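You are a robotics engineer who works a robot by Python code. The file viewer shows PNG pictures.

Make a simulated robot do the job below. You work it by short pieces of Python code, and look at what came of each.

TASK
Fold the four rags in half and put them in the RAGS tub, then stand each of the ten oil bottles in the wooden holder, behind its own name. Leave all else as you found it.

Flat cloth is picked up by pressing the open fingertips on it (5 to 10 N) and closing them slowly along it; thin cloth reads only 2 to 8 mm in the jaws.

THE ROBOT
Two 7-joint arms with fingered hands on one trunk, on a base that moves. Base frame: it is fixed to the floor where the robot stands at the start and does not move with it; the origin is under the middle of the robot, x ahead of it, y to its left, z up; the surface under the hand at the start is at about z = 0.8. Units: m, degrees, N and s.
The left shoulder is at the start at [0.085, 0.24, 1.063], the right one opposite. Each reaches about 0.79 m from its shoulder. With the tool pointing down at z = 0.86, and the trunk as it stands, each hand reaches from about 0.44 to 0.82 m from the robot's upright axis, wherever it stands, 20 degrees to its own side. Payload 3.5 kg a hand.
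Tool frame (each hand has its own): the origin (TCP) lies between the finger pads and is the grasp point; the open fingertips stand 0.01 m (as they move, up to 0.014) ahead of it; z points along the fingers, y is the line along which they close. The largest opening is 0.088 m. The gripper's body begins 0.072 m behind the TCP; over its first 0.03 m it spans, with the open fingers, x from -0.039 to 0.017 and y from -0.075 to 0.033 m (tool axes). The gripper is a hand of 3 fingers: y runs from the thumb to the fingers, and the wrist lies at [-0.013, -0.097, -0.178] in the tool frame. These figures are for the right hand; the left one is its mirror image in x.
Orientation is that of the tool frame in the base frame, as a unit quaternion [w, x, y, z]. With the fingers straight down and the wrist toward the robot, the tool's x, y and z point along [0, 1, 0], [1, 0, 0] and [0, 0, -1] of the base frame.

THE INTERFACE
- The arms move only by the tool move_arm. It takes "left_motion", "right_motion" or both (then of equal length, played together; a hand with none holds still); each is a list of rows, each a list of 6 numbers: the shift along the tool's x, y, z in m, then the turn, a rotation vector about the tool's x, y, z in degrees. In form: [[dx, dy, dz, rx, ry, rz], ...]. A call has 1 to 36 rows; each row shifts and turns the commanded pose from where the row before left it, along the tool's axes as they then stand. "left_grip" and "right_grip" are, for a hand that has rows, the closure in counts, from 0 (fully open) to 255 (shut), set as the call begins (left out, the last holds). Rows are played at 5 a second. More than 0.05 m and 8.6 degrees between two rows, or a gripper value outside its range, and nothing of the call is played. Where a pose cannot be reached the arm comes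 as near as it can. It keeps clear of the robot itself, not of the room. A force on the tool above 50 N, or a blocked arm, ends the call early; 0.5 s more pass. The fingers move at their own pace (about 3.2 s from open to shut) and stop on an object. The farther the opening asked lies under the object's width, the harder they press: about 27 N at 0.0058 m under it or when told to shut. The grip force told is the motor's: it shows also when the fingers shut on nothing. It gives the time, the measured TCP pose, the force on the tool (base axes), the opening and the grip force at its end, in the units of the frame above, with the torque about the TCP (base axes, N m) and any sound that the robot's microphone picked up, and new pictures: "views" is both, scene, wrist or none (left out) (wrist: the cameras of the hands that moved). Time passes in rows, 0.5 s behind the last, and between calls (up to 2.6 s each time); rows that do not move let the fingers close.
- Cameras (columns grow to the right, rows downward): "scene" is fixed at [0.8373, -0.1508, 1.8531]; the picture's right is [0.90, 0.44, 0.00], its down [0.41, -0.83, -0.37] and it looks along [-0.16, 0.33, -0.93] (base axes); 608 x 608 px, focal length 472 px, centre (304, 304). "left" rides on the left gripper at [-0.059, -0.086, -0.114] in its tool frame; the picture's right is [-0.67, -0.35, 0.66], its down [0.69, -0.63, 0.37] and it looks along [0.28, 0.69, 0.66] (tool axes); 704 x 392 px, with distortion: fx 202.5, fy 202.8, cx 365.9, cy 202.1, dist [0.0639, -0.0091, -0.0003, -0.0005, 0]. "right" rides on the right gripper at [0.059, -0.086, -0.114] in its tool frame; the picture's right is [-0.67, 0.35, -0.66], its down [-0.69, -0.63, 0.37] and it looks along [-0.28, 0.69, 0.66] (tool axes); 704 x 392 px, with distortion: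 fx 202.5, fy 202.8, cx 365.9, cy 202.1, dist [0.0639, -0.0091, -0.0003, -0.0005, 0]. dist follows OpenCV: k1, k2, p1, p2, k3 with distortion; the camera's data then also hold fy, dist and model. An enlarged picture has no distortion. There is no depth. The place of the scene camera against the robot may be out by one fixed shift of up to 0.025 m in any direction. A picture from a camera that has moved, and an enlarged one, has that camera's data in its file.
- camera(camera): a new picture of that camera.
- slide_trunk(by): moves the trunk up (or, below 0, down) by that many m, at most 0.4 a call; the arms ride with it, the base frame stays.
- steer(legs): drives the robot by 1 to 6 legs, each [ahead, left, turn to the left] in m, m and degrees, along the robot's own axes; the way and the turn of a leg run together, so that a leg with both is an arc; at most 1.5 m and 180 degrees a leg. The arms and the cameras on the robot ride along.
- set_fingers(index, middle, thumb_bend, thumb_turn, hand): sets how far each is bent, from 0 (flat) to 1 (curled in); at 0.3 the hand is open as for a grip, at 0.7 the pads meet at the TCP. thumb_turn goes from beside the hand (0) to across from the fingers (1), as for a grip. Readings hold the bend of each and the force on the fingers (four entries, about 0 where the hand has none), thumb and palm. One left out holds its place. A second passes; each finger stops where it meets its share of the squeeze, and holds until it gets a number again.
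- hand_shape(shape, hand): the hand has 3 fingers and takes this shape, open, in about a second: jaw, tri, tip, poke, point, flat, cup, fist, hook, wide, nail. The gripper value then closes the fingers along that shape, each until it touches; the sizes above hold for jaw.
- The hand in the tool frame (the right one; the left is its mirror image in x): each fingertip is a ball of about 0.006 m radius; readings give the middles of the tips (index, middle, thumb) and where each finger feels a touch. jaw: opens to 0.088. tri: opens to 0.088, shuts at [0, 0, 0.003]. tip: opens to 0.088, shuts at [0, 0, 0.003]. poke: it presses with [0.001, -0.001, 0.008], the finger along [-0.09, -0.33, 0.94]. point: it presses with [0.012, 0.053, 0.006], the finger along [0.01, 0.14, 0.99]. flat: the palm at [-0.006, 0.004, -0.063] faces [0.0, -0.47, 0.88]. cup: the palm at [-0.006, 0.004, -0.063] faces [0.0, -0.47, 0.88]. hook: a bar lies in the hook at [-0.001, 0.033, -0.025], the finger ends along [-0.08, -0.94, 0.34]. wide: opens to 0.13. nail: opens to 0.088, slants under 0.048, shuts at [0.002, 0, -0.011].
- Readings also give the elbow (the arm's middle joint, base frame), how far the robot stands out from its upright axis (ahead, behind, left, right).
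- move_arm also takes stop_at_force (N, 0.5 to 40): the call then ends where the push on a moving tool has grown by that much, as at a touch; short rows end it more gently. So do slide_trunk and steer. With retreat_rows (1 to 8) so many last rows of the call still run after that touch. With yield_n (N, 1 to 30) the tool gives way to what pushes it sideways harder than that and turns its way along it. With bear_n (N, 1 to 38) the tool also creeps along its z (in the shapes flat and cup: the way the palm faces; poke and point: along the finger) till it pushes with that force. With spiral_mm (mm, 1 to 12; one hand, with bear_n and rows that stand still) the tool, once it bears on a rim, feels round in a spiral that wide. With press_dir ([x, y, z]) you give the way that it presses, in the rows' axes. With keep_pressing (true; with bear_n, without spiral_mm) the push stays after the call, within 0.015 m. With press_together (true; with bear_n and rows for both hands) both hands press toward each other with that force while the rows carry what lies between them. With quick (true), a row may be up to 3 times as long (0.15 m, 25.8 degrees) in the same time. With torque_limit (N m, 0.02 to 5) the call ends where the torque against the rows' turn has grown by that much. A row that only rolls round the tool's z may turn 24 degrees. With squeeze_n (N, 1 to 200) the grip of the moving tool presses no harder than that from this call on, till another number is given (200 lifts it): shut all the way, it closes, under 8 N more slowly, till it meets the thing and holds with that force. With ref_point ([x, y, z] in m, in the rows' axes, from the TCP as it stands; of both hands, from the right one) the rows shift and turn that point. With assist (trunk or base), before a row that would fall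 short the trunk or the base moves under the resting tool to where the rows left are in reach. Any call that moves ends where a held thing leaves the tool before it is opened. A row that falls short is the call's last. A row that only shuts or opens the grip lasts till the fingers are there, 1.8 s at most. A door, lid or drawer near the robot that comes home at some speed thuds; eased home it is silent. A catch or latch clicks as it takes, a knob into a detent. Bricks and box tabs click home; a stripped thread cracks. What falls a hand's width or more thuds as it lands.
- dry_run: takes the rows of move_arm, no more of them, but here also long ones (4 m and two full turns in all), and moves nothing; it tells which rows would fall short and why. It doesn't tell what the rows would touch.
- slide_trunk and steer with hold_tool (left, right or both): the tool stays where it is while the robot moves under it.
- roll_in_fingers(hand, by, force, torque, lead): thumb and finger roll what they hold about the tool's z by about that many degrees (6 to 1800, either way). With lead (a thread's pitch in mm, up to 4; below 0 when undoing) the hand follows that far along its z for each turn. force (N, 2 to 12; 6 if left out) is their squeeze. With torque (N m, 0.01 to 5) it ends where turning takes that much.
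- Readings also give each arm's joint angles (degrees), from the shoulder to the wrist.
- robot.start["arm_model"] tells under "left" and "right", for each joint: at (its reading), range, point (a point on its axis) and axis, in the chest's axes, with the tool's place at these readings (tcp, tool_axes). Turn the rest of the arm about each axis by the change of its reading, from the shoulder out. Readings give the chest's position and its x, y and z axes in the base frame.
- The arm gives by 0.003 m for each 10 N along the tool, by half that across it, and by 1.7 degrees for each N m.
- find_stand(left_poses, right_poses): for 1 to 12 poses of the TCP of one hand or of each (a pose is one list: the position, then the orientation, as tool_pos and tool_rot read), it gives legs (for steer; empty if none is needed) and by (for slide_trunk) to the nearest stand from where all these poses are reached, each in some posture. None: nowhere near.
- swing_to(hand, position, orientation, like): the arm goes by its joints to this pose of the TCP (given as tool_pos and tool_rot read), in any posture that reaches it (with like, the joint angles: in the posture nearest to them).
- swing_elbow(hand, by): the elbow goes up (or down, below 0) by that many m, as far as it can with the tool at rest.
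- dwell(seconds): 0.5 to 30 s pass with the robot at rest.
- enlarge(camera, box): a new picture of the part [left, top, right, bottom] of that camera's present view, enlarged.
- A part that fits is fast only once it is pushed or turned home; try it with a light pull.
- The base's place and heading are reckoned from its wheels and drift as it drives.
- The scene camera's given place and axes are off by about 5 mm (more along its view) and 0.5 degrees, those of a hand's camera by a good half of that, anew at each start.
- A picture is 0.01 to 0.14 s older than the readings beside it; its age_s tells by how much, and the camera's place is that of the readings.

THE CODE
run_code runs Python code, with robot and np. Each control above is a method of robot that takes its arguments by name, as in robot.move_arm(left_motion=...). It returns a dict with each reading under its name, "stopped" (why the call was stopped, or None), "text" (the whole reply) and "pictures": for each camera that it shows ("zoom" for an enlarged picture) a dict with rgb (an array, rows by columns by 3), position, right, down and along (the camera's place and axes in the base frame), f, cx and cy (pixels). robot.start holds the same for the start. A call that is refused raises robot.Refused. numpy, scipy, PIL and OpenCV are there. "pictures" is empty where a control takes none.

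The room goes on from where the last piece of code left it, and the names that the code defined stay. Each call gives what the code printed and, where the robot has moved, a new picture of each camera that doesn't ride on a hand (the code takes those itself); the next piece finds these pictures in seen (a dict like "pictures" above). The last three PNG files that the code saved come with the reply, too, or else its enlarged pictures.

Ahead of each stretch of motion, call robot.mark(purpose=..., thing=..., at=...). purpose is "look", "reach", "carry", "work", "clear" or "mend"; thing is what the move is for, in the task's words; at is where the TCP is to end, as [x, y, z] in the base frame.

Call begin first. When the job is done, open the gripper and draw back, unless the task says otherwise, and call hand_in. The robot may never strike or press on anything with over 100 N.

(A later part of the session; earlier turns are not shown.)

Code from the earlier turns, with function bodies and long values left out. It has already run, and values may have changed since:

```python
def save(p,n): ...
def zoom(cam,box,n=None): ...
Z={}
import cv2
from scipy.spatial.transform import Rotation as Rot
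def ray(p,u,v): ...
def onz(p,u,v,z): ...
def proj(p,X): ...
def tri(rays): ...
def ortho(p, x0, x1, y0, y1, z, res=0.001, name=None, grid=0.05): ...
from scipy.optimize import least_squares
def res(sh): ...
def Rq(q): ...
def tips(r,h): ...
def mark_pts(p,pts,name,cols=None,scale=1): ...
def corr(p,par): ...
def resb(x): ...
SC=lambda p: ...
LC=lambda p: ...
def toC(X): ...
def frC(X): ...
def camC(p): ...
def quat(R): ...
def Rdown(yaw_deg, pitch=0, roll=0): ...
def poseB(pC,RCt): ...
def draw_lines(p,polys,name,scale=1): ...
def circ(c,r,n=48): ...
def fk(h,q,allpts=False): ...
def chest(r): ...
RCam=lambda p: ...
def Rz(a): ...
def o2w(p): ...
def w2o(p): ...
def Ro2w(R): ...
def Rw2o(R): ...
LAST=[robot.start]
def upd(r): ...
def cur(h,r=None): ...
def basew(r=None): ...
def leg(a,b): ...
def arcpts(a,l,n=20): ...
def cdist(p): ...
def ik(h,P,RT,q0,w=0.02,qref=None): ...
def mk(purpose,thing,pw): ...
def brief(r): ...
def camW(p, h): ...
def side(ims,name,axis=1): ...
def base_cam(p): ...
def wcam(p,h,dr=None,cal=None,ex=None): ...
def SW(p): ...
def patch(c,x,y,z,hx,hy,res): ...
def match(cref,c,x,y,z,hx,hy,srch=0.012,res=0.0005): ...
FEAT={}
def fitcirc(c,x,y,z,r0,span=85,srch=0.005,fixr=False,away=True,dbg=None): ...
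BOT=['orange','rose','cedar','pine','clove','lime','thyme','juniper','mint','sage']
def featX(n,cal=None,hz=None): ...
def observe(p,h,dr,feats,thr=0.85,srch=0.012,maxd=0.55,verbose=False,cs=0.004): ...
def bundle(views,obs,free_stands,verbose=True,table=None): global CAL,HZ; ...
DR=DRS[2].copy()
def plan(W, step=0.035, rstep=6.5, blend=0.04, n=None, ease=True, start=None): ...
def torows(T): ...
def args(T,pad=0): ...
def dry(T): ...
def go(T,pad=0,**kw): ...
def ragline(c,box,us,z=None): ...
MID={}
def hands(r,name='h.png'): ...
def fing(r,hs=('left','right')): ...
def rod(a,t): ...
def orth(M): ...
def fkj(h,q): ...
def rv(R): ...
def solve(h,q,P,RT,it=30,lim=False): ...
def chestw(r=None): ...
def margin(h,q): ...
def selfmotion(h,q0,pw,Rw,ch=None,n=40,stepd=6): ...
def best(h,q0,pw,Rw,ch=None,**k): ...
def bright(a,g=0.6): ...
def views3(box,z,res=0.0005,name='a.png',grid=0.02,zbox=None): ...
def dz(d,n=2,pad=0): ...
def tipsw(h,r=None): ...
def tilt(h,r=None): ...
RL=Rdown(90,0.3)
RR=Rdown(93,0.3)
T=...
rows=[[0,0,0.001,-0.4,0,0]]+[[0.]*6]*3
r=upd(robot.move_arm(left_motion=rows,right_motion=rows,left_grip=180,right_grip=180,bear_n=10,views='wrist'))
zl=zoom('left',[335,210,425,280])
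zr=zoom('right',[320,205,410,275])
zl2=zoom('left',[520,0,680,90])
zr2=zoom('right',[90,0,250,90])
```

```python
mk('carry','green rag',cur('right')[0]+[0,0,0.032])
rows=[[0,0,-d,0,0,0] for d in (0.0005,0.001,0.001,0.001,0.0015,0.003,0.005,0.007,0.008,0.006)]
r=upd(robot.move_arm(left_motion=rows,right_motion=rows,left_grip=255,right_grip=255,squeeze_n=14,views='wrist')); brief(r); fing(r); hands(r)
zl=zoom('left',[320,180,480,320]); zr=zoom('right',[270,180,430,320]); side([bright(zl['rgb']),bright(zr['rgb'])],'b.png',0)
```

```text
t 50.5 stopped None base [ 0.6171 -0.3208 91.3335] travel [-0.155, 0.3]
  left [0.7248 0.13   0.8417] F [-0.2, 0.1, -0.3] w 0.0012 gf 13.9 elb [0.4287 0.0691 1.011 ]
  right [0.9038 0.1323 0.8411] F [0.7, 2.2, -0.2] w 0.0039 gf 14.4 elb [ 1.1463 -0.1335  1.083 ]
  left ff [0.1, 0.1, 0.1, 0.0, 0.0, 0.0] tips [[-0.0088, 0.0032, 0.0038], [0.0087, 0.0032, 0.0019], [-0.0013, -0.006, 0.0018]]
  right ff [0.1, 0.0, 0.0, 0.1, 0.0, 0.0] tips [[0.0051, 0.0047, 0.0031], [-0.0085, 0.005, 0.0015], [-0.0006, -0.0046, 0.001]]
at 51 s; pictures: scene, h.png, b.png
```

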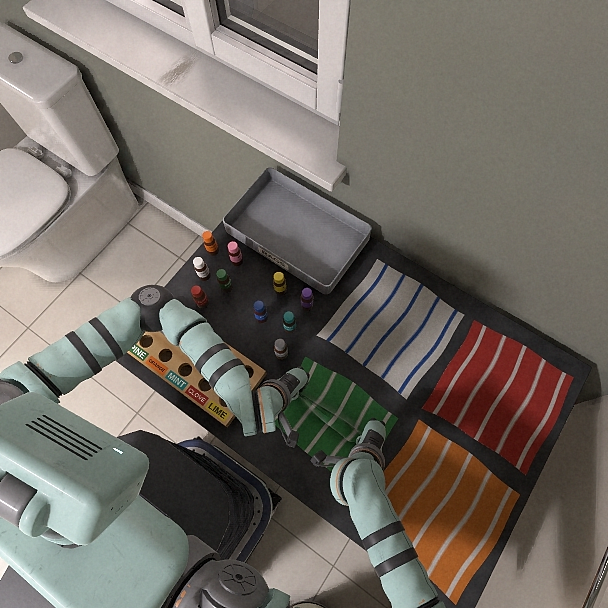

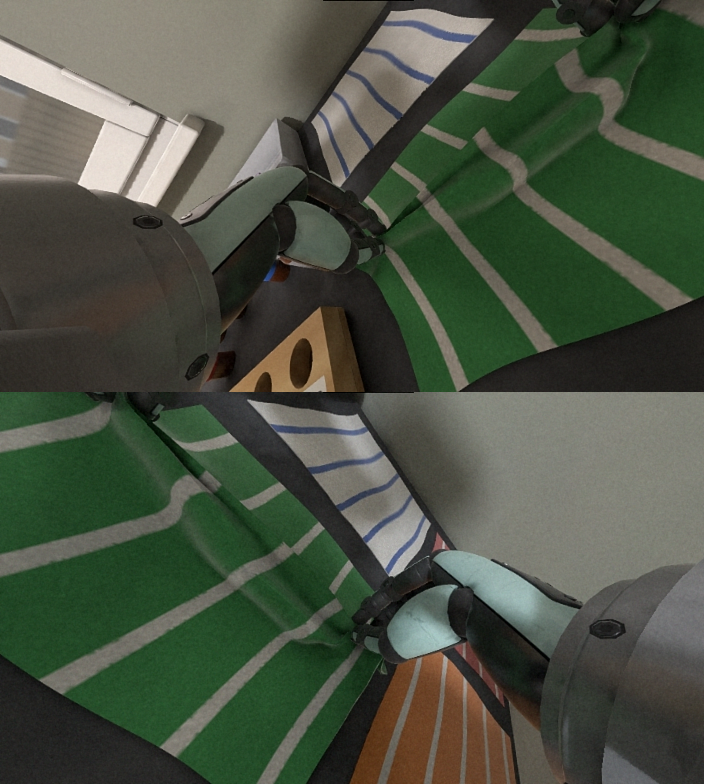

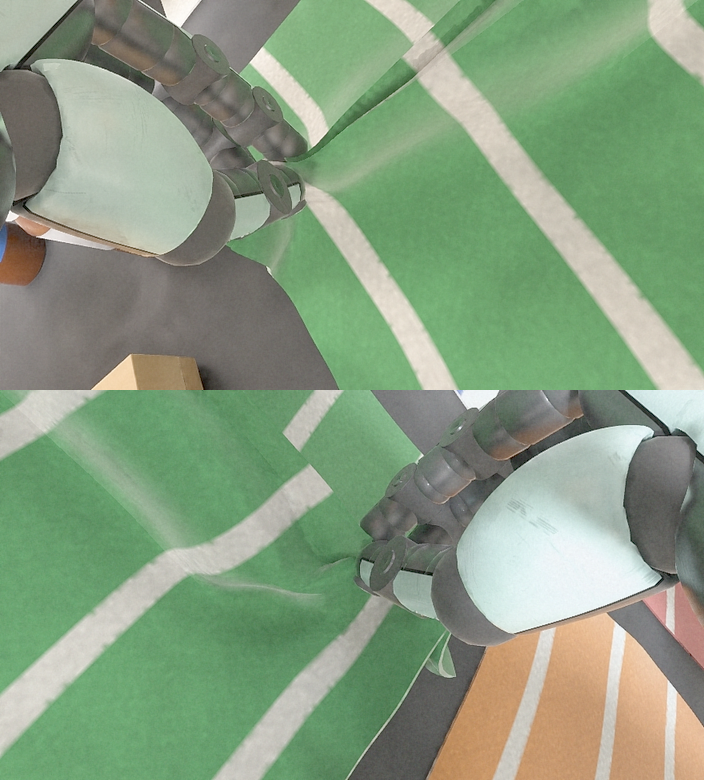

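```python
def simpath(h,T,ch=None,q0=None):
    cp,cR=ch or chestw(); q=np.array(LAST[0][h+'_joint angles'] if q0 is None else q0,float); out=[]
    for p,R in T:
        q,e=solve(h,q,cR.T@(p-cp),cR.T@R); out.append((q.copy(),cp+fkj(h,q)[2]@cR.T,e))
    return out
def simrep(T,ch=None,q0=None):
    for h in T:
        o=simpath(h,T[h],ch,(q0 or {}).get(h)); el=np.array([x[1][3] for x in o])
        print(h,'end q',np.round(o[-1][0]),'min margin',round(min(margin(h,x[0]).min() for x in o),1),'err',round(max(x[2] for x in o),4),'elbow end',el[-1],'min z',el[:,2].min().round(3),'max u',el[:,0].max().round(3))
RL=Rdown(90,0); RR=Rdown(92,0)
T=plan({'left':[([0.724,0.13,0.96],RL),([0.722,0.27,1.005],RL)],'right':[([0.904,0.132,0.96],RR),([0.904,0.272,1.005],RR)]},step=0.022,blend=0.04)
simrep(T); dry(T)
```

```text
left end q [ 105.   12.  -52.   68.   86. -119.  106.] min margin 26.1 err 0.0 elbow end [0.4561 0.0727 1.0914] min z 1.012 max u 0.456
right end q [  79.   78.  -43.  103. -137.   95. -166.] min margin 5.8 err 0.0 elbow end [ 1.0978 -0.0339  1.0988] min z 1.082 max u 1.147
DRY 15 every row is in reach
left fingertips at the last pose, as now bent (base frame): [[0.768, 0.143, 1.002], [0.751, 0.146, 1.003], [0.759, 0.135, 1.003]]
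right fingertips at the last pose, as now bent (base frame): [[0.938, 0.118, 1.002], [0.95, 0.116, 1.003], [0.94, 0.107, 1.004]]
at 54 s; pictures: scene
```

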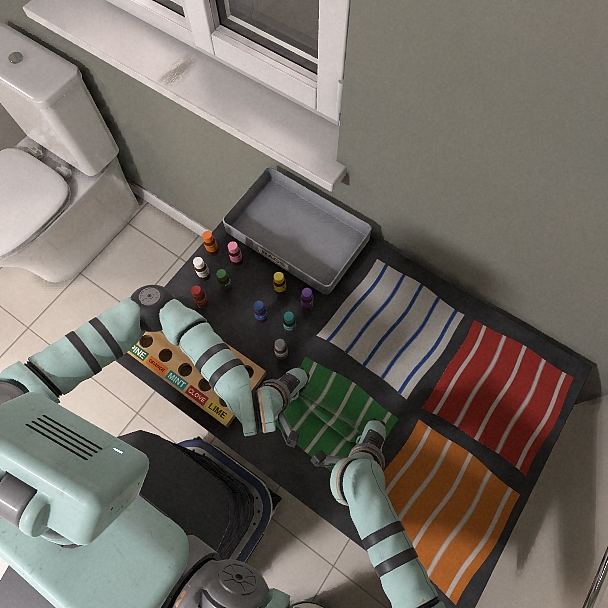

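```python
mk('carry','green rag',[0.58,0.49,0.825])
r=go(T,views='wrist'); fing(r); hands(r)
zoom('scene',[230,230,450,450],'a.png');
```

```text
t 57.7 stopped None base [ 0.6171 -0.3208 91.3335] travel [-0.155, 0.3]
  left [0.7213 0.2687 1.0045] F [4.7, -0.3, 0.7] w 0.0003 gf 14.1 elb [0.4523 0.0732 1.093 ]
  right [0.9036 0.2704 1.0041] F [-2.5, 0.3, 0.6] w 0.0033 gf 13.9 elb [ 1.0986 -0.0392  1.107 ]
  left ff [0.0, 0.0, 0.1, 0.0, 0.1, 0.1] tips [[-0.0072, 0.0047, 0.0032], [0.0087, 0.0032, 0.0019], [0.0007, -0.0069, 0.0014]]
  right ff [0.0, 0.0, 0.1, 0.0, 0.0, 0.1] tips [[0.0038, 0.0054, 0.0024], [-0.0085, 0.005, 0.0015], [-0.0006, -0.0046, 0.001]]
at 58 s; pictures: scene, h.png, a.png
```

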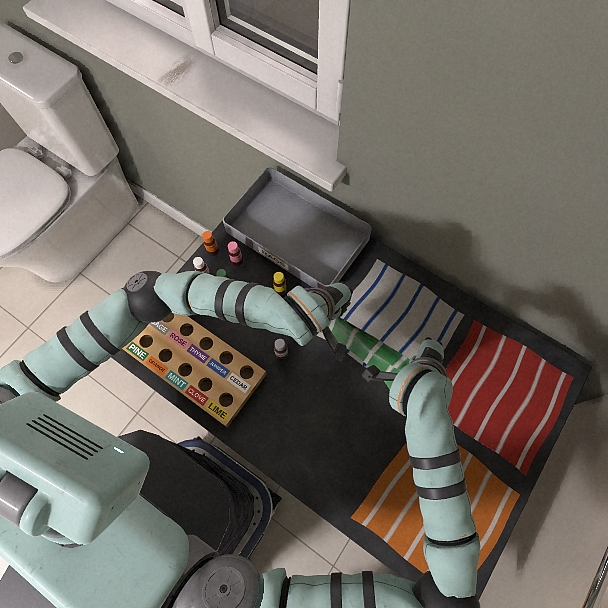

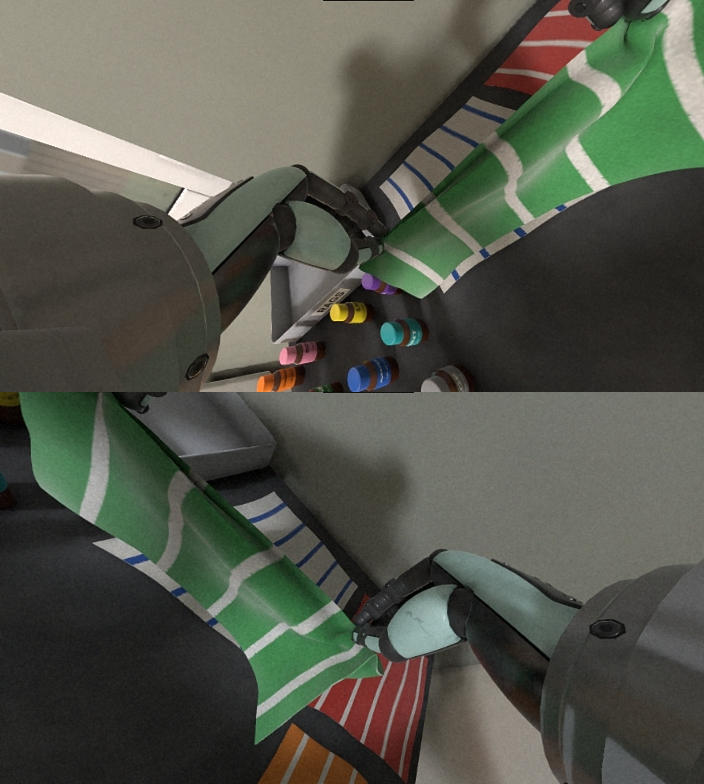

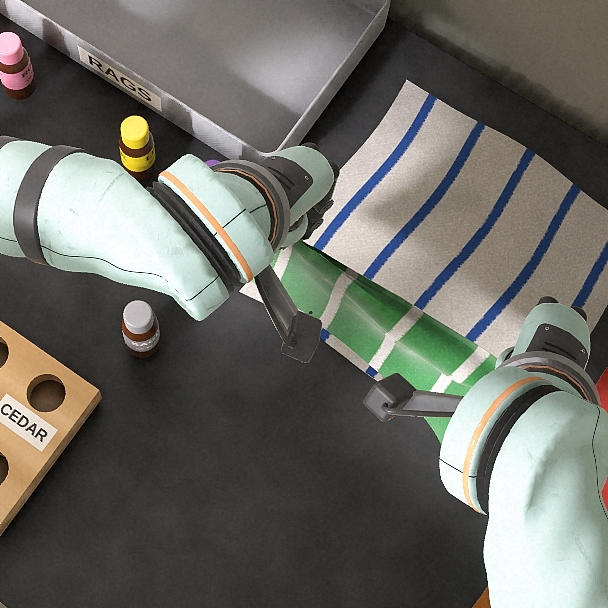

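```python
pl=r['pictures']['left']; pr=r['pictures']['right']; cl=wcam(pl,'left'); cr=wcam(pr,'right')
for a,b in [((443,287),(87,126)),((486,253),(163,173)),((529,222),(212,229)),((606,187),(248,262)),((422,298),(33,80))]:
    print(tri([ray(cl,*a),ray(cr,*b)]))
zl=zoom('left',[340,0,704,320],'a.png'); zr=zoom('right',[0,0,400,370],'b.png')
```

```text
(array([0.7151, 0.2472, 0.8963]), [0.0022389332212301586, 0.002238933221230309])
(array([0.7707, 0.246 , 0.914 ]), [0.0035094875893773476, 0.003509487589377392])
(array([0.8185, 0.2549, 0.8662]), [0.0020956900082158216, 0.0020956900082158034])
(array([0.863 , 0.2371, 0.9054]), [0.000876340820129649, 0.0008763408201295057])
(array([0.7005, 0.2411, 0.9255]), [0.0014068416263767422, 0.001406841626376749])
at 61 s; pictures: a.png, b.png
```

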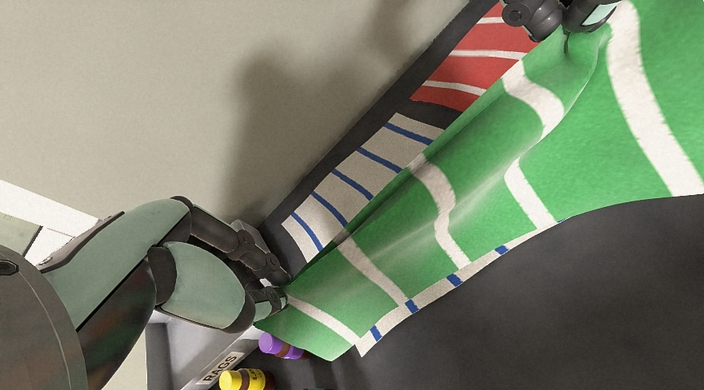

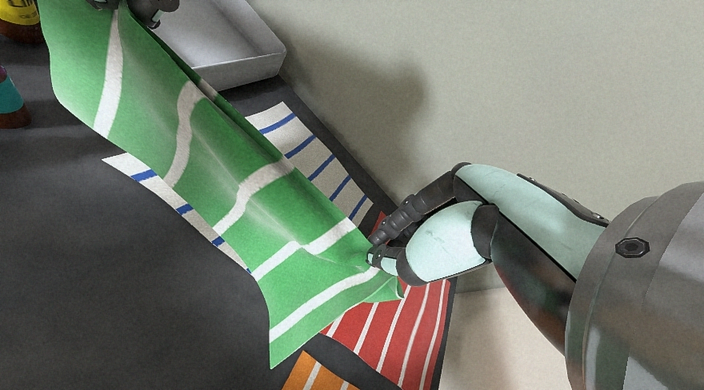

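```python
UT=0.488
T=plan({'left':[([0.69,0.28,1.028],Rdown(90)),([UT-0.088,0.32,1.028],Rdown(90))],'right':[([0.867,0.282,1.028],Rdown(92)),([UT+0.088,0.32,1.028],Rdown(92))]},step=0.028)
simrep(T); dry(T); print(r['right_joint angles'],r['left_joint angles'])
```

```text
left end q [  85.   53.  -34.   87.   93. -114.   77.] min margin 35.7 err 0.0 elbow end [0.2254 0.033  1.0637] min z 1.064 max u 0.454
right end q [ 110.   26.  -63.   66. -153.  105. -152.] min margin 8.0 err 0.0 elbow end [0.8333 0.0848 1.1346] min z 1.107 max u 1.099
DRY 15 every row is in reach
left fingertips at the last pose, as now bent (base frame): [[0.46, 0.249, 1.025], [0.444, 0.252, 1.026], [0.451, 0.241, 1.026]]
right fingertips at the last pose, as now bent (base frame): [[0.623, 0.222, 1.025], [0.636, 0.22, 1.026], [0.626, 0.212, 1.027]]
[80.5, 79.8, -45.8, 104.3, -134.4, 92.2, -163.5] [105.4, 12.8, -53.1, 68.8, 86.8, -118.8, 107.6]
at 64 s; pictures: scene
```

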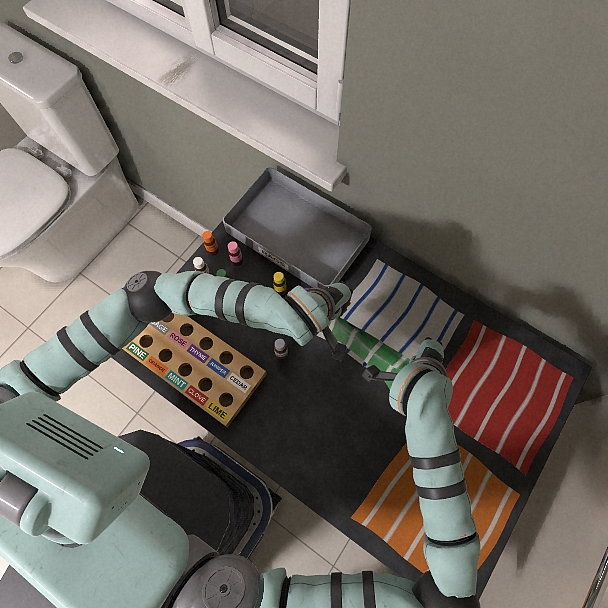

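```python
r=go(T); fing(r)
CH=[(r['trunk travel left (down, up)'][0],)+chestw(r)]
r=upd(robot.slide_trunk(by=-0.05,hold_tool='both')); brief(r); print(r['text'])
CH.append((r['trunk travel left (down, up)'][0],)+chestw(r))
for c in CH: print(c[0],c[1],np.degrees(np.arcsin(-c[2][2,0])))
side([robot.camera(camera=h)['pictures'][h]['rgb'] for h in ('left','right')],'h.png',0)
```

```text
t 71.0 stopped None base [ 0.6171 -0.3208 91.3335] travel [-0.155, 0.3]
  left [0.3988 0.3214 1.0283] F [1.9, 0.4, 1.6] w 0.0003 gf 14.2 elb [0.2219 0.0326 1.063 ]
  right [0.5748 0.3219 1.0279] F [2.3, 0.5, -0.1] w 0.0033 gf 14.0 elb [0.838  0.0785 1.168 ]
  left ff [0.0, 0.0, 0.0, 0.1, 0.1, 0.0] tips [[-0.007, 0.0027, 0.0035], [0.0087, 0.0032, 0.0019], [0.0007, -0.0069, 0.0014]]
  right ff [0.1, 0.0, 0.0, 0.0, 0.1, 0.0] tips [[0.0038, 0.0054, 0.0024], [-0.0085, 0.005, 0.0015], [-0.0006, -0.0046, 0.001]]
t 72.6 stopped None base [ 0.6171 -0.3208 91.3335] travel [-0.105, 0.35]
  left [0.3997 0.3207 1.0296] F [-0.1, 0.2, 1.6] w 0.0003 gf 14.5 elb [0.2208 0.0568 1.038 ]
  right [0.5754 0.3208 1.0294] F [1.8, 0.8, -0.1] w 0.0033 gf 14.2 elb [0.8409 0.0911 1.143 ]
time: 72.6
left_tool_pos: [0.452, 0.2459, 1.0296]
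left_tool_rot: [0.001, 0.087, 0.996, 0.003]
left_force: [-0.1, 0.2, 1.6]
left_moment: [0.31, 0.19, 0.08]
left_grip_width: 0.0003
left_finger_force: 14.5
left_shape: jaw
left_bend: [0.7, 0.71, 0.69, 1.0]
left_finger forces: [0.0, 0.1, 0.1, 0.0, 0.1, 0.1]
left_fingertips: [[-0.007, 0.0027, 0.0035], [0.0087, 0.0032, 0.0019], [0.0007, -0.0069, 0.0014]]
left_joint angles: [96.1, 57.0, -33.1, 89.5, 104.3, -123.8, 83.7]
left_elbow: [0.231, 0.016, 1.038]
right_tool_pos: [0.6252, 0.2162, 1.0294]
right_tool_rot: [0.002, 0.068, 0.998, 0.003]
right_force: [1.8, 0.8, -0.1]
right_moment: [-0.03, 0.19, 0.13]
right_grip_width: 0.0033
right_finger_force: 14.2
right_shape: jaw
right_bend: [0.7, 0.71, 0.69, 1.0]
right_finger forces: [0.1, 0.0, 0.1, 0.1, 0.1, 0.0]
right_fingertips: [[0.0038, 0.0054, 0.0024], [-0.0085, 0.005, 0.0015], [-0.0006, -0.0046, 0.001]]
right_joint angles: [128.3, 33.2, -75.0, 69.8, -135.8, 102.1, -147.2]
right_elbow: [0.848, -0.055, 1.143]
trunk travel left (down, up): [-0.105, 0.35]
robot x, y, heading: [0.5578, -0.4232, 81.6]
stands out: [0.69, 0.26, 0.47, 0.3]
chest position: [0.5708, -0.3565, 1.0176]
chest axes: [[0.1413, 0.9373, -0.3184], [-0.9889, 0.1489, -0.0006], [0.0469, 0.315, 0.9479]]
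-0.155 [ 0.6191 -0.2772  1.0758] 13.722636247547966
-0.105 [ 0.6186 -0.2529  1.0176] 18.569254002596484
at 73 s; pictures: scene, h.png
```

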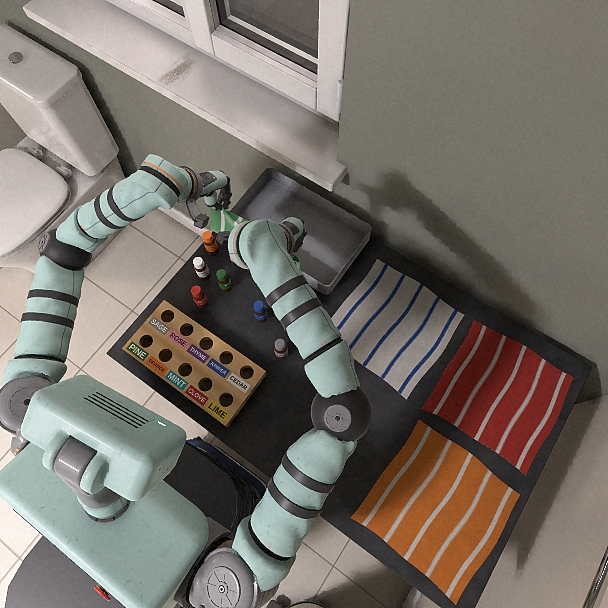

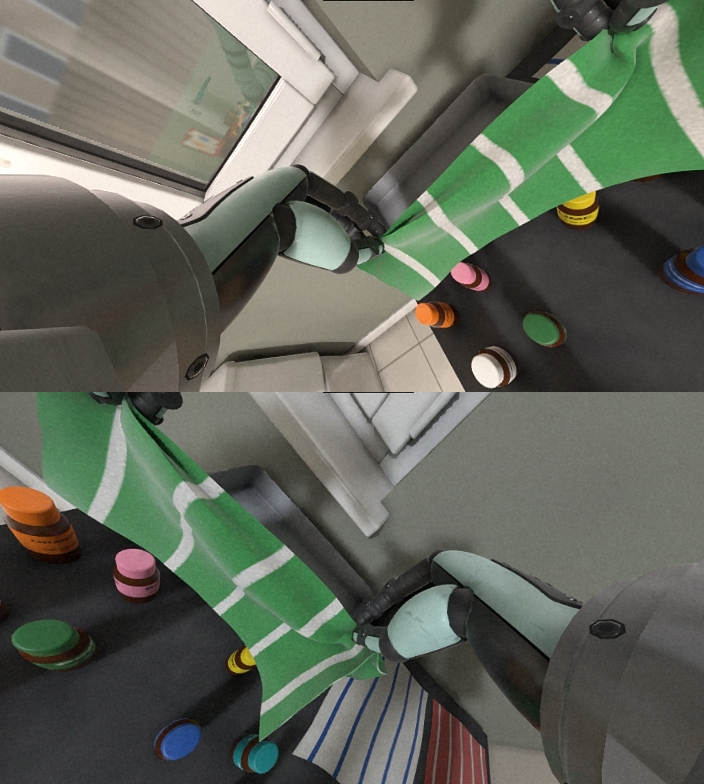

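```python
zs=zoom('scene',[90,380,330,600],'b.png'); ortho(SW(zs),0.4,0.9,-0.25,0.05,0.80,0.0005,'a.png',grid=0.02)
def chest_at(base,s):
    # s: trunk slide relative to start (<=0 lower)
    pit=np.radians(13.72-97.0*s); x=0.0436+0.30*(np.sin(pit)-np.sin(np.radians(13.72))); z=1.0758+s+0.33*(np.cos(pit)-np.cos(np.radians(13.72)))
    R=Rz(base[2]); return np.array([base[0],base[1],0])+R@[x,0,z],R@Rot.from_rotvec([0,pit,0]).as_matrix()
print(chest_at(basew(),-0.05)[0],chestw()[0])
ch=chest_at([0.49,-0.296,90],-0.05)
for pit in (5,10,14,18):
  for h,u,yaw in (('left',UT-0.088,85),('right',UT+0.088,95)):
    q,e=solve(h,LAST[0][h+'_joint angles'],ch[1].T@(np.array([u,0.505,0.825])-ch[0]),ch[1].T@Rdown(yaw,pit),60); print(pit,h,np.round(q),round(e,4),(ch[0]+fkj(h,q)[2]@ch[1].T)[3])
```

```text
[ 0.6155 -0.2529  1.018 ] [ 0.6186 -0.2529  1.0176]
5 left [ 95.  22. -39.  37.  58. -71.  46.] 0.0 [0.2655 0.1313 0.9672]
5 right [ 102.   26.  -69.   37. -134.   61. -162.] 0.0 [0.7224 0.1355 1.0007]
10 left [ 90.  24. -40.  47.  53. -69.  51.] 0.0 [0.2447 0.1274 0.9483]
10 right [ 100.   31.  -70.   47. -140.   58. -152.] 0.0 [0.7473 0.1341 0.9948]
14 left [ 88.  26. -40.  53.  48. -67.  54.] 0.0 [0.2322 0.1235 0.936 ]
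14 right [  99.   33.  -71.   52. -146.   56. -145.] 0.0 [0.7617 0.1323 0.9905]
18 left [ 85.  27. -40.  57.  43. -65.  57.] 0.0 [0.222  0.1193 0.9252]
18 right [  97.   35.  -72.   57. -152.   54. -138.] 0.0 [0.7731 0.1302 0.9862]
at 76 s; pictures: b.png, a.png
```

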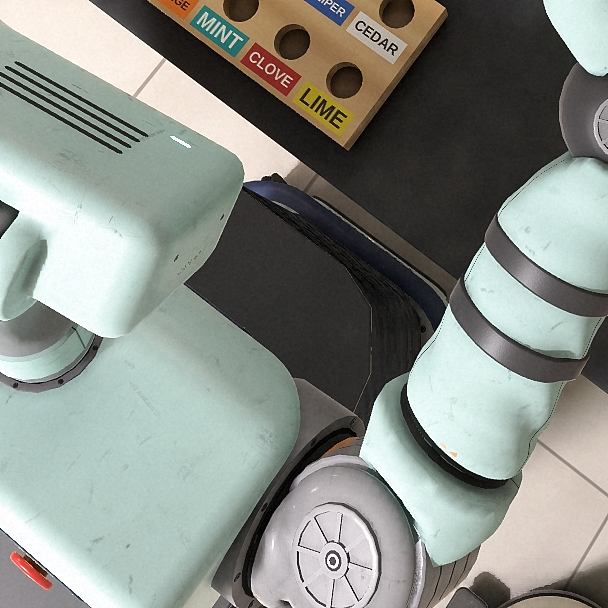

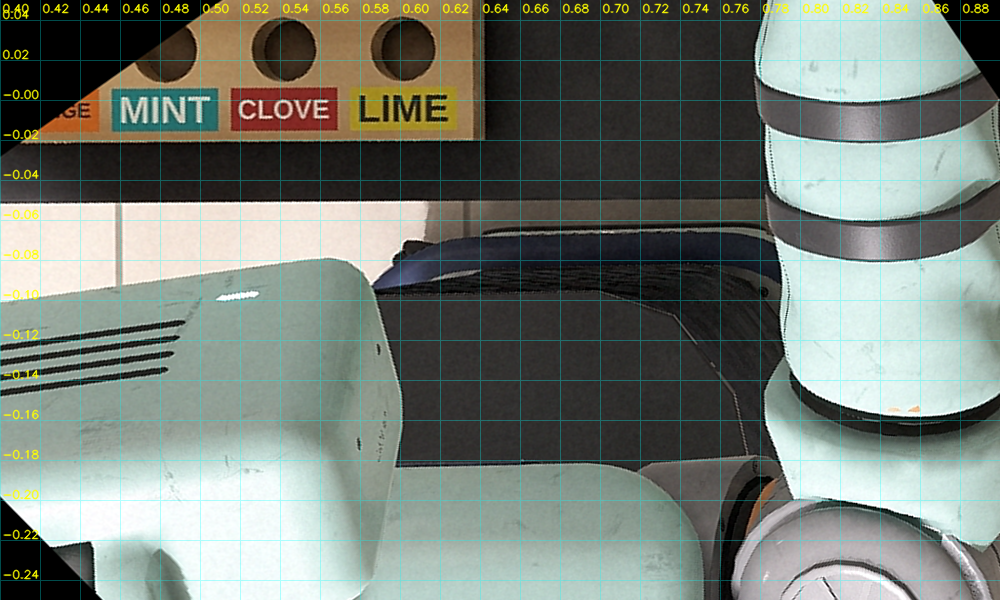

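```python
ST=[0.49,-0.297,90]
r=upd(robot.steer(legs=[leg(basew(),ST)],hold_tool='both')); brief(r); fing(r)
PH={h:robot.camera(camera=h)['pictures'][h] for h in ('left','right')}; side([PH[h]['rgb'] for h in PH],'h.png',0)
def relocate(PH,feats,verbose=True,cs=0.008,srch=0.015):
    global DR
    dr=DR.copy()
    for it in range(2):
        ob={h:observe(PH[h],h,dr,feats,cs=cs if it==0 else 0.002,srch=srch if it==0 else 0.005) for h in PH}
        if sum(len(o) for o in ob.values())<2: print('too few',ob); return
        b=toC(list(LAST[0]['robot x, y, heading'][:2])+[0])
        def f(d):
            out=[]
            for h,o in ob.items():
                if o:
                    c=wcam(PH[h],h,d); out+=list((proj(c,np.array([featX(n) for n in o]))-np.array(list(o.values()))).ravel()/0.6)
            return np.r_[out,(d[2]-DR[2])/0.6]
        s=least_squares(f,dr,loss='cauchy',x_scale=[.001,.001,.1]); dr=s.x
    if verbose: print('relocate',{h:list(o) for h,o in ob.items()},'DR',DR,'->',dr,'res',np.round(np.abs(s.fun).max(),2),np.round(np.median(np.abs(s.fun)),2))
    DR=dr; return ob
STATIC=[n for n in FEAT if n[0] in 'LHC']
relocate(PH,STATIC); print(basew(),cur('left')[0],cur('right')[0])
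```

```text
t 81.8 stopped None base [ 0.4985 -0.2962 90.0335] travel [-0.104, 0.35]
  left [0.4028 0.3206 1.0278] F [0.9, 1.4, 1.6] w 0.0003 gf 13.4 elb [0.1643 0.1141 1.063 ]
  right [0.5781 0.3209 1.0276] F [-1.1, 0.0, 1.5] w 0.0033 gf 14.2 elb [0.8396 0.0869 1.143 ]
  left ff [0.0, 0.0, 0.0, 0.0, 0.0, 0.1] tips [[-0.007, 0.0027, 0.0035], [0.0087, 0.0032, 0.0019], [0.0007, -0.0069, 0.0014]]
  right ff [0.1, 0.0, 0.0, 0.0, 0.0, 0.0] tips [[0.0038, 0.0054, 0.0024], [-0.0085, 0.005, 0.0015], [-0.0006, -0.0046, 0.001]]
relocate {'left': ['Corange', 'Crose', 'Cpine'], 'right': ['Crose', 'Cthyme', 'Cjuniper', 'Cmint']} DR [-0.0042  0.002   0.5335] -> [-0.0032  0.0005  0.763 ] res 6.55 0.38
[ 0.5008 -0.2957 90.263 ] [0.4026 0.3207 1.0278] [0.5778 0.3218 1.0276]
at 82 s; pictures: scene, h.png
```

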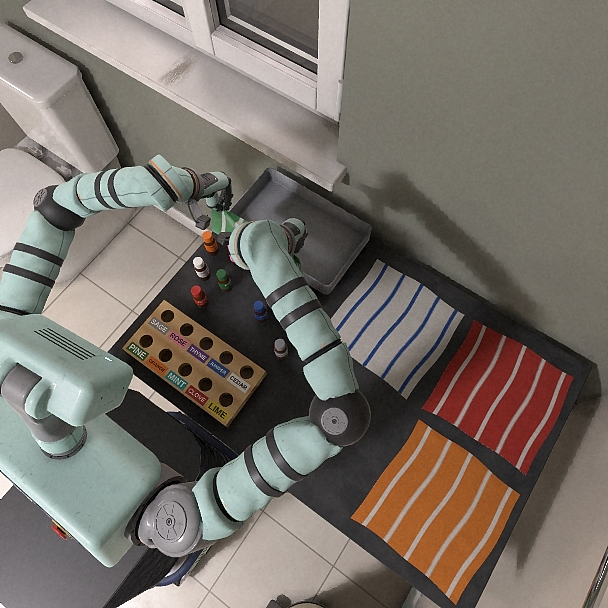

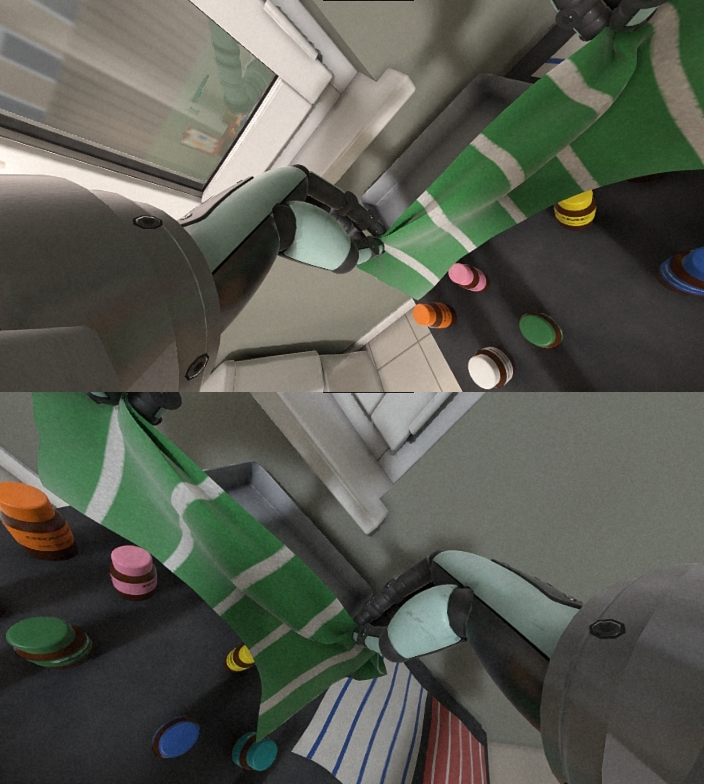

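```python
def both(pts,sep=0.176,u=None,yl=89,yr=92):
    u=UT if u is None else u; W={'left':[],'right':[]}
    for p in pts:
        v,z,pit=p[:3]; s=p[3] if len(p)>3 else sep
        W['left'].append(([u-s/2,v,z],Rdown(yl,pit))); W['right'].append(([u+s/2,v,z],Rdown(yr,pit)))
    return W
T=plan(both([(0.385,1.0,0),(0.392,0.915,0),(0.435,0.898,3)]),step=0.018,blend=0.03)
T2=plan(both([(0.50,0.83,7,0.178),(0.508,0.824,7,0.178)]),step=0.012,start={h:T[h][-1] for h in T})
TT={h:T[h]+T2[h][1:] for h in T}
simrep(TT); dry(TT)
```

```text
left end q [ 95.  24. -47.  40.  59. -69.  54.] min margin 35.2 err 0.0 elbow end [0.2623 0.1311 0.9684] min z 0.965 max u 0.262
right end q [ 103.   26.  -72.   37. -137.   61. -155.] min margin 16.9 err 0.0 elbow end [0.7257 0.1358 1.0004] min z 1.0 max u 0.839
DRY 25 every row is in reach
left fingertips at the last pose, as now bent (base frame): [[0.492, 0.432, 0.822], [0.475, 0.436, 0.823], [0.482, 0.425, 0.821]]
right fingertips at the last pose, as now bent (base frame): [[0.656, 0.405, 0.822], [0.669, 0.403, 0.823], [0.659, 0.394, 0.823]]
at 85 s; pictures: scene
```

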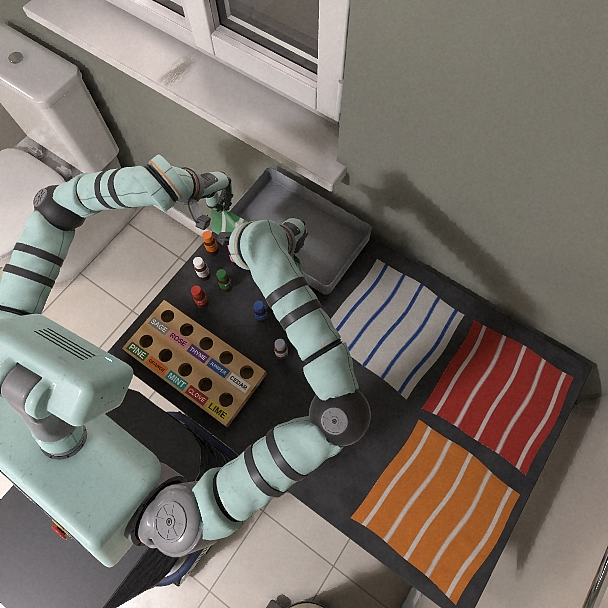

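```python
r=go(T,views='wrist'); fing(r); hands(r)
zoom('scene',[210,150,390,330],'a.png');
```

```text
t 91.7 stopped None base [ 0.5009 -0.2958 90.263 ] travel [-0.104, 0.35]
  left [0.4001 0.4349 0.8981] F [1.4, -0.2, 1.9] w 0.0003 gf 14.3 elb [0.2014 0.1248 0.98  ]
  right [0.5773 0.4348 0.8984] F [0.7, 0.7, -0.2] w 0.0033 gf 14.0 elb [0.7994 0.1252 1.059 ]
  left ff [0.0, 0.0, 0.0, 0.0, 0.0, 0.0] tips [[-0.007, 0.0027, 0.0035], [0.0087, 0.0032, 0.0019], [0.0007, -0.0069, 0.0014]]
  right ff [0.0, 0.0, 0.1, 0.0, 0.1, 0.0] tips [[0.0038, 0.0054, 0.0024], [-0.0085, 0.005, 0.0015], [-0.0006, -0.0046, 0.001]]
at 92 s; pictures: scene, h.png, a.png
```

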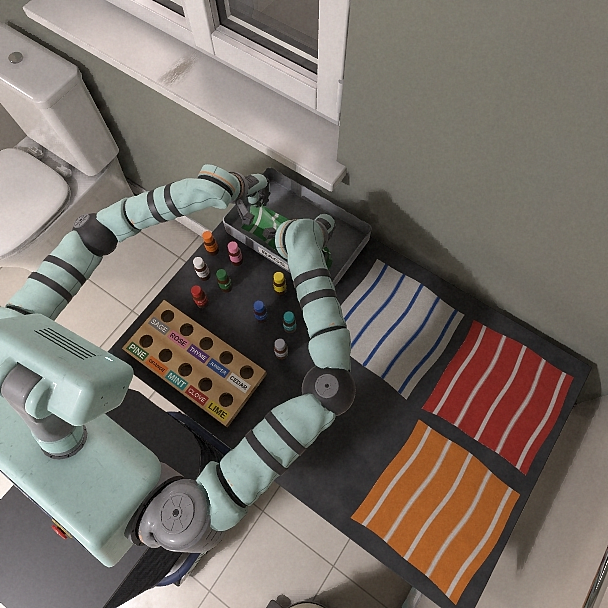

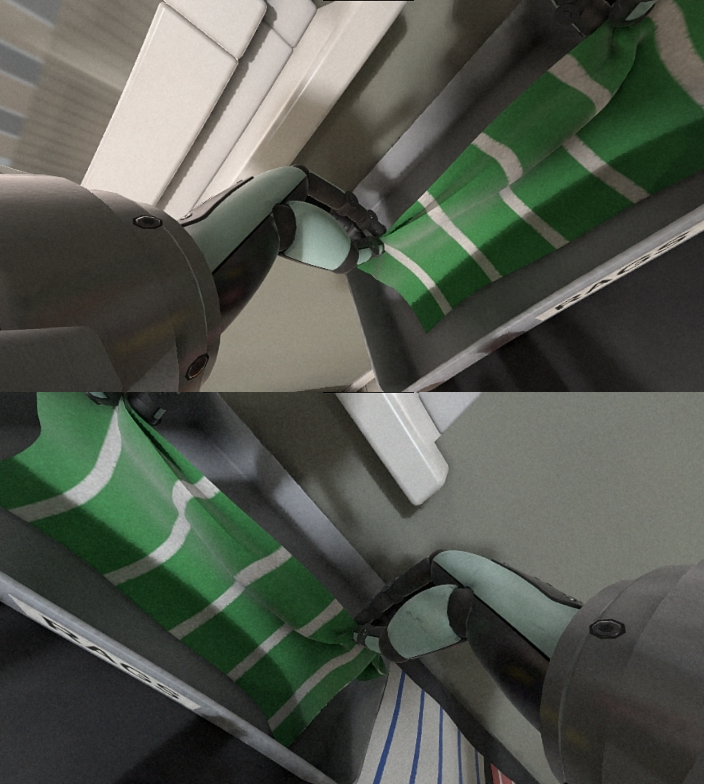

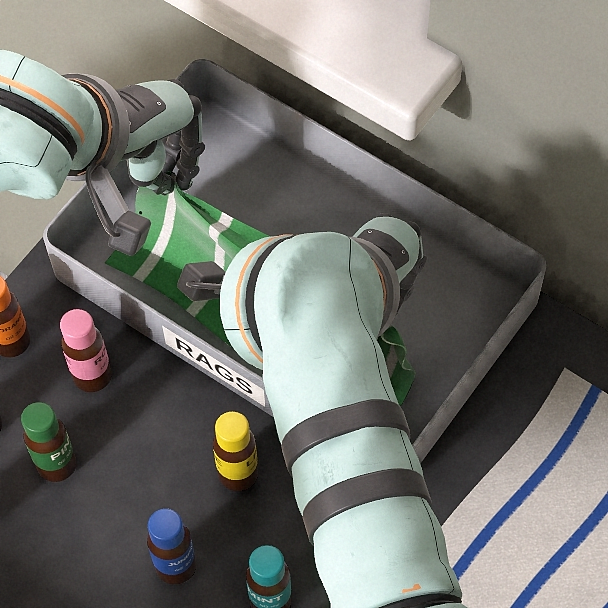

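```python
T2=plan(both([(0.502,0.832,7,0.178),(0.512,0.824,7,0.178)]),step=0.012)
r=go(T2,views='wrist'); fing(r); hands(r)
cs=views3((0.31,0.67,0.34,0.58),0.806,0.0007)
zoom('scene',[210,150,390,330],'b.png');
```

```text
t 98.3 stopped None base [ 0.5009 -0.2958 90.263 ] travel [-0.104, 0.35]
  left [0.3994 0.5127 0.8241] F [-0.7, -0.3, 3.1] w 0.0003 gf 13.5 elb [0.2655 0.1299 0.971 ]
  right [0.5764 0.5128 0.8238] F [0.5, -0.2, 2.0] w 0.0033 gf 13.5 elb [0.7207 0.1338 1.001 ]
  left ff [0.1, 0.0, 0.0, 0.0, 0.1, 0.0] tips [[-0.007, 0.0027, 0.0035], [0.0087, 0.0032, 0.0019], [0.0007, -0.0069, 0.0014]]
  right ff [0.0, 0.0, 0.0, 0.1, 0.1, 0.0] tips [[0.0038, 0.0054, 0.0024], [-0.0085, 0.005, 0.0015], [-0.0006, -0.0046, 0.001]]
at 98 s; pictures: scene, h.png, a.png, b.png
```

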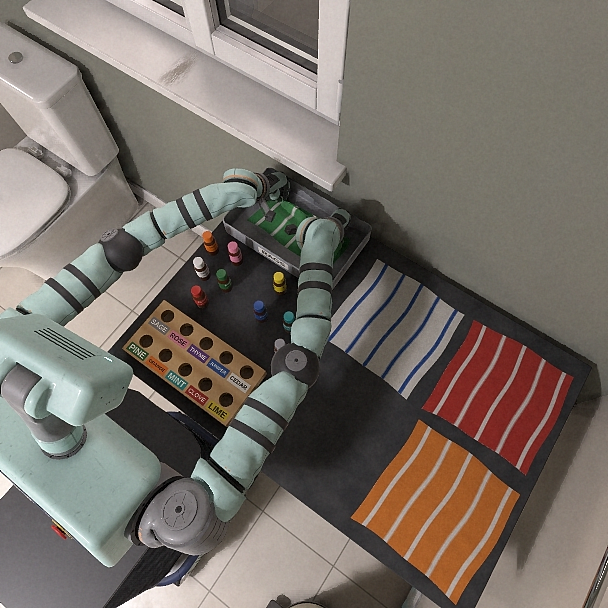

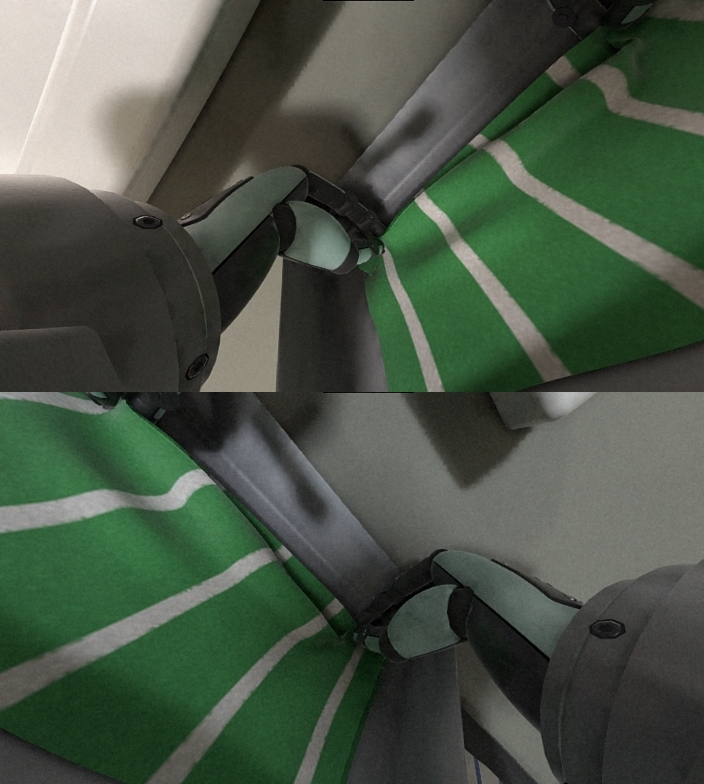

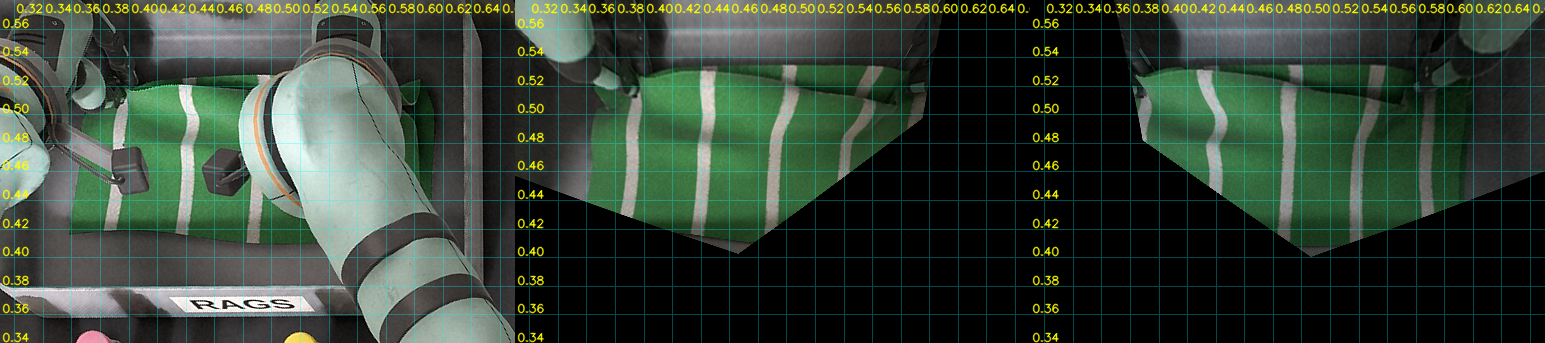

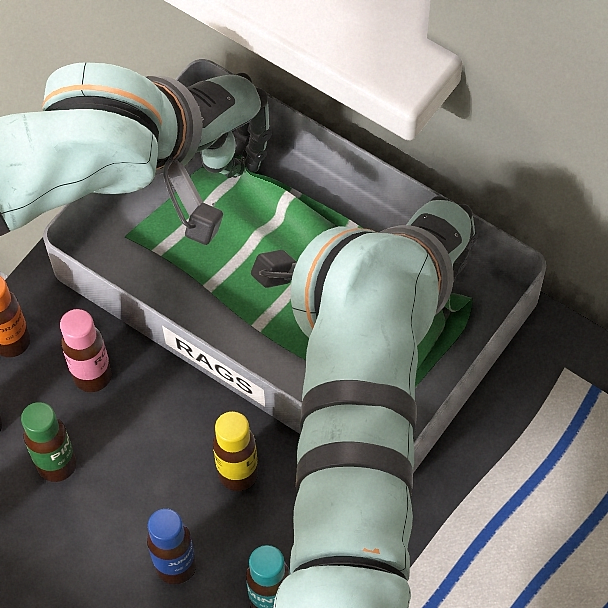

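```python
BPOS={n:featX('C'+n) for n in BOT}
def boxd(P,lo,hi): return np.linalg.norm(np.maximum(0,np.maximum(np.array(lo)-P,P-np.array(hi))),axis=-1)
def spheres(h,q,ch):
    P,RT,pts,_=fkj(h,q); cp,cR=ch; pts=cp+pts@cR.T; P=cp+cR@P; RT=cR@RT; sx=1 if h=='right' else -1
    S=[]
    for a,b,r_,nm in [(pts[1],pts[3],0.052,'upper'),(pts[3],pts[5],0.056,'fore'),(pts[5],pts[6],0.05,'wrist')]:
        for t in np.linspace(0,1,8): S.append((a+(b-a)*t,r_,nm))
    for loc,r_,nm in [([-0.013*sx,-0.05,-0.115],0.04,'flange'),([-0.006*sx,-0.02,-0.085],0.03,'palm'),([-0.003*sx,0.01,-0.065],0.024,'knuckle'),([0.062*sx,-0.092,-0.12],0.022,'cam'),([0.03*sx,-0.08,-0.125],0.015,'cam')]:
        S.append((P+RT@loc,r_,nm))
    return S
def clearance(h,q,ch,skip=()):
    S=spheres(h,q,ch); C=np.array([s[0] for s in S]); Rr=np.array([s[1] for s in S]); out={}
    obs={'table':([0.307,-0.05,0.7],[1.237,0.565,0.801]),'holder':([0.344,-0.02,0.8],[0.645,0.124,0.833]),'sill':([-0.3,0.52,0.93],[0.545,0.7,0.975]),
         'wall':([-1,0.59,0],[2,0.7,2]),'rwall':([1.34,-2,0],[1.5,1,2]),'rail':([1.26,-0.38,1.05],[1.35,0.42,1.10]),'cabinet':([0.87,-1.3,0],[1.35,-0.6,0.9]),
         'rimF':([0.325,0.356,0.8],[0.65,0.364,0.854]),'rimB':([0.325,0.552,0.8],[0.65,0.56,0.854]),'rimL':([0.325,0.356,0.8],[0.333,0.56,0.854]),'rimR':([0.642,0.356,0.8],[0.65,0.56,0.854])}
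    for n,p in BPOS.items():
        if n not in skip: obs[n]=(p-[0.013,0.013,0.08],p+[0.013,0.013,0])
    for n,(lo,hi) in obs.items():
        d=boxd(C,lo,hi)-Rr; i=d.argmin(); out[n]=(d[i],S[i][2])
    return out
def simrep(T,ch=None,q0=None,skip=(),quiet=False):
    ch=ch or chestw(); ends={}
    for h in T:
        o=simpath(h,T[h],ch,(q0 or {}).get(h)); el=np.array([x[1][3] for x in o]); ends[h]=o[-1][0]
        cl={}
        for x in o:
            for n,(d,part) in clearance(h,x[0],ch,skip).items():
                if n not in cl or d<cl[n][0]: cl[n]=(d,part)
        w=sorted(cl.items(),key=lambda kv:kv[1][0])[:3]
        mg=np.array([margin(h,x[0]) for x in o])
        if not quiet: print(h,'q',np.round(o[-1][0]),'margin',round(mg.min(),1),'j%d'%(mg.min(0).argmin()+1),'err',round(max(x[2] for x in o),4),'elb',el[-1],[(n,round(float(d),3),p) for n,(d,p) in w])
    return ends
SWH=[0.69,-0.298,90]; du=SWH[0]-basew()[0]
uc,vl,vr=MID['white']
W=both([(0.509,0.846,7,0.178),(0.46,0.90,5,0.178)])
W['left'].append(([uc-0.09-du,vl,0.93],Rdown(89,0.5))); W['right'].append(([uc+0.09-du,vr,0.93],Rdown(89,0.5)))
T=plan(W,step=0.025,blend=0.02)
e=simrep(T)
st={h:(T[h][-1][0]+[du,0,0],T[h][-1][1]) for h in T}
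T3=plan({'left':[([uc-0.09,vl,0.8085],Rdown(89,0.5))],'right':[([uc+0.09,vr,0.8085],Rdown(89,0.5))]},start=st)
simrep(T3,chest_at(SWH,-0.05),e);
```

```text
left q [ 103.   20.  -45.   62.   76. -110.   87.] margin 34.8 j4 err 0.0 elb [0.2995 0.1334 1.0074] [('sill', -0.005, 'knuckle'), ('rimB', 0.028, 'knuckle'), ('orange', 0.043, 'fore')]
right q [ 107.   66.  -73.   88. -132.   83. -152.] margin 15.3 j7 err 0.0 elb [0.9089 0.0727 1.0784] [('sill', 0.016, 'knuckle'), ('rimB', 0.028, 'knuckle'), ('rimR', 0.048, 'palm')]
left q [ 92.  19. -51.  65.  64. -96.  86.] margin 41.8 j2 err 0.0 elb [0.478  0.1233 0.9419] [('juniper', 0.024, 'fore'), ('mint', 0.029, 'fore'), ('clove', 0.032, 'fore')]
right q [  94.   62.  -75.   89. -140.   71. -140.] margin 19.9 j7 err 0.0 elb [1.1015 0.0765 1.0188] [('table', 0.049, 'knuckle'), ('rail', 0.102, 'fore'), ('wall', 0.17, 'knuckle')]
at 98 s; pictures: none, as the robot has not moved
```

```python
def sideview(c,u,v0,v1,z0,z1,res=0.0004):
    vs=np.arange(v0,v1,res); zs=np.arange(z1,z0,-res); V,Zz=np.meshgrid(vs,zs); W=np.stack([np.full_like(V,u),V,Zz],-1)
    uv=proj(c,W).astype(np.float32); im=cv2.remap(np.ascontiguousarray(c['rgb']).astype(np.uint8),uv[...,0],uv[...,1],cv2.INTER_CUBIC)
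    for g in np.arange(np.ceil(v0*50)/50,v1,0.02): x=int((g-v0)/res); cv2.line(im,(x,0),(x,im.shape[0]),(0,200,200),1); cv2.putText(im,'%.2f'%g,(x+2,12),0,0.38,(255,0,0),1)
    for g in np.arange(np.ceil(z0*50)/50,z1,0.02): y=int((z1-g)/res); cv2.line(im,(0,y),(im.shape[1],y),(0,200,200),1); cv2.putText(im,'%.2f'%g,(2,y-2),0,0.38,(255,0,0),1)
    return im
cl=wcam(PH['left'],'left'); cr=wcam(PH['right'],'right')
print(tri([ray(cl,416,90),ray(cr,372,143),ray(SW(Z['tub']),412,173)]),tri([ray(cl,409,74),ray(cr,386,124),ray(SW(Z['tub']),412,152)]))
side([sideview(c,0.538,0.46,0.62,0.88,1.02) for c in (cl,cr,wcam(r['pictures']['right'],'right'))],'a.png')
```

```text
(array([0.5416, 0.5249, 0.957 ]), [0.005500398893292828, 0.006014399849511867, 0.0007541965514940934]) (array([0.5398, 0.5181, 0.992 ]), [0.008974332540624226, 0.010772052977070824, 0.003924726707961549])
at 98 s; pictures: a.png
```

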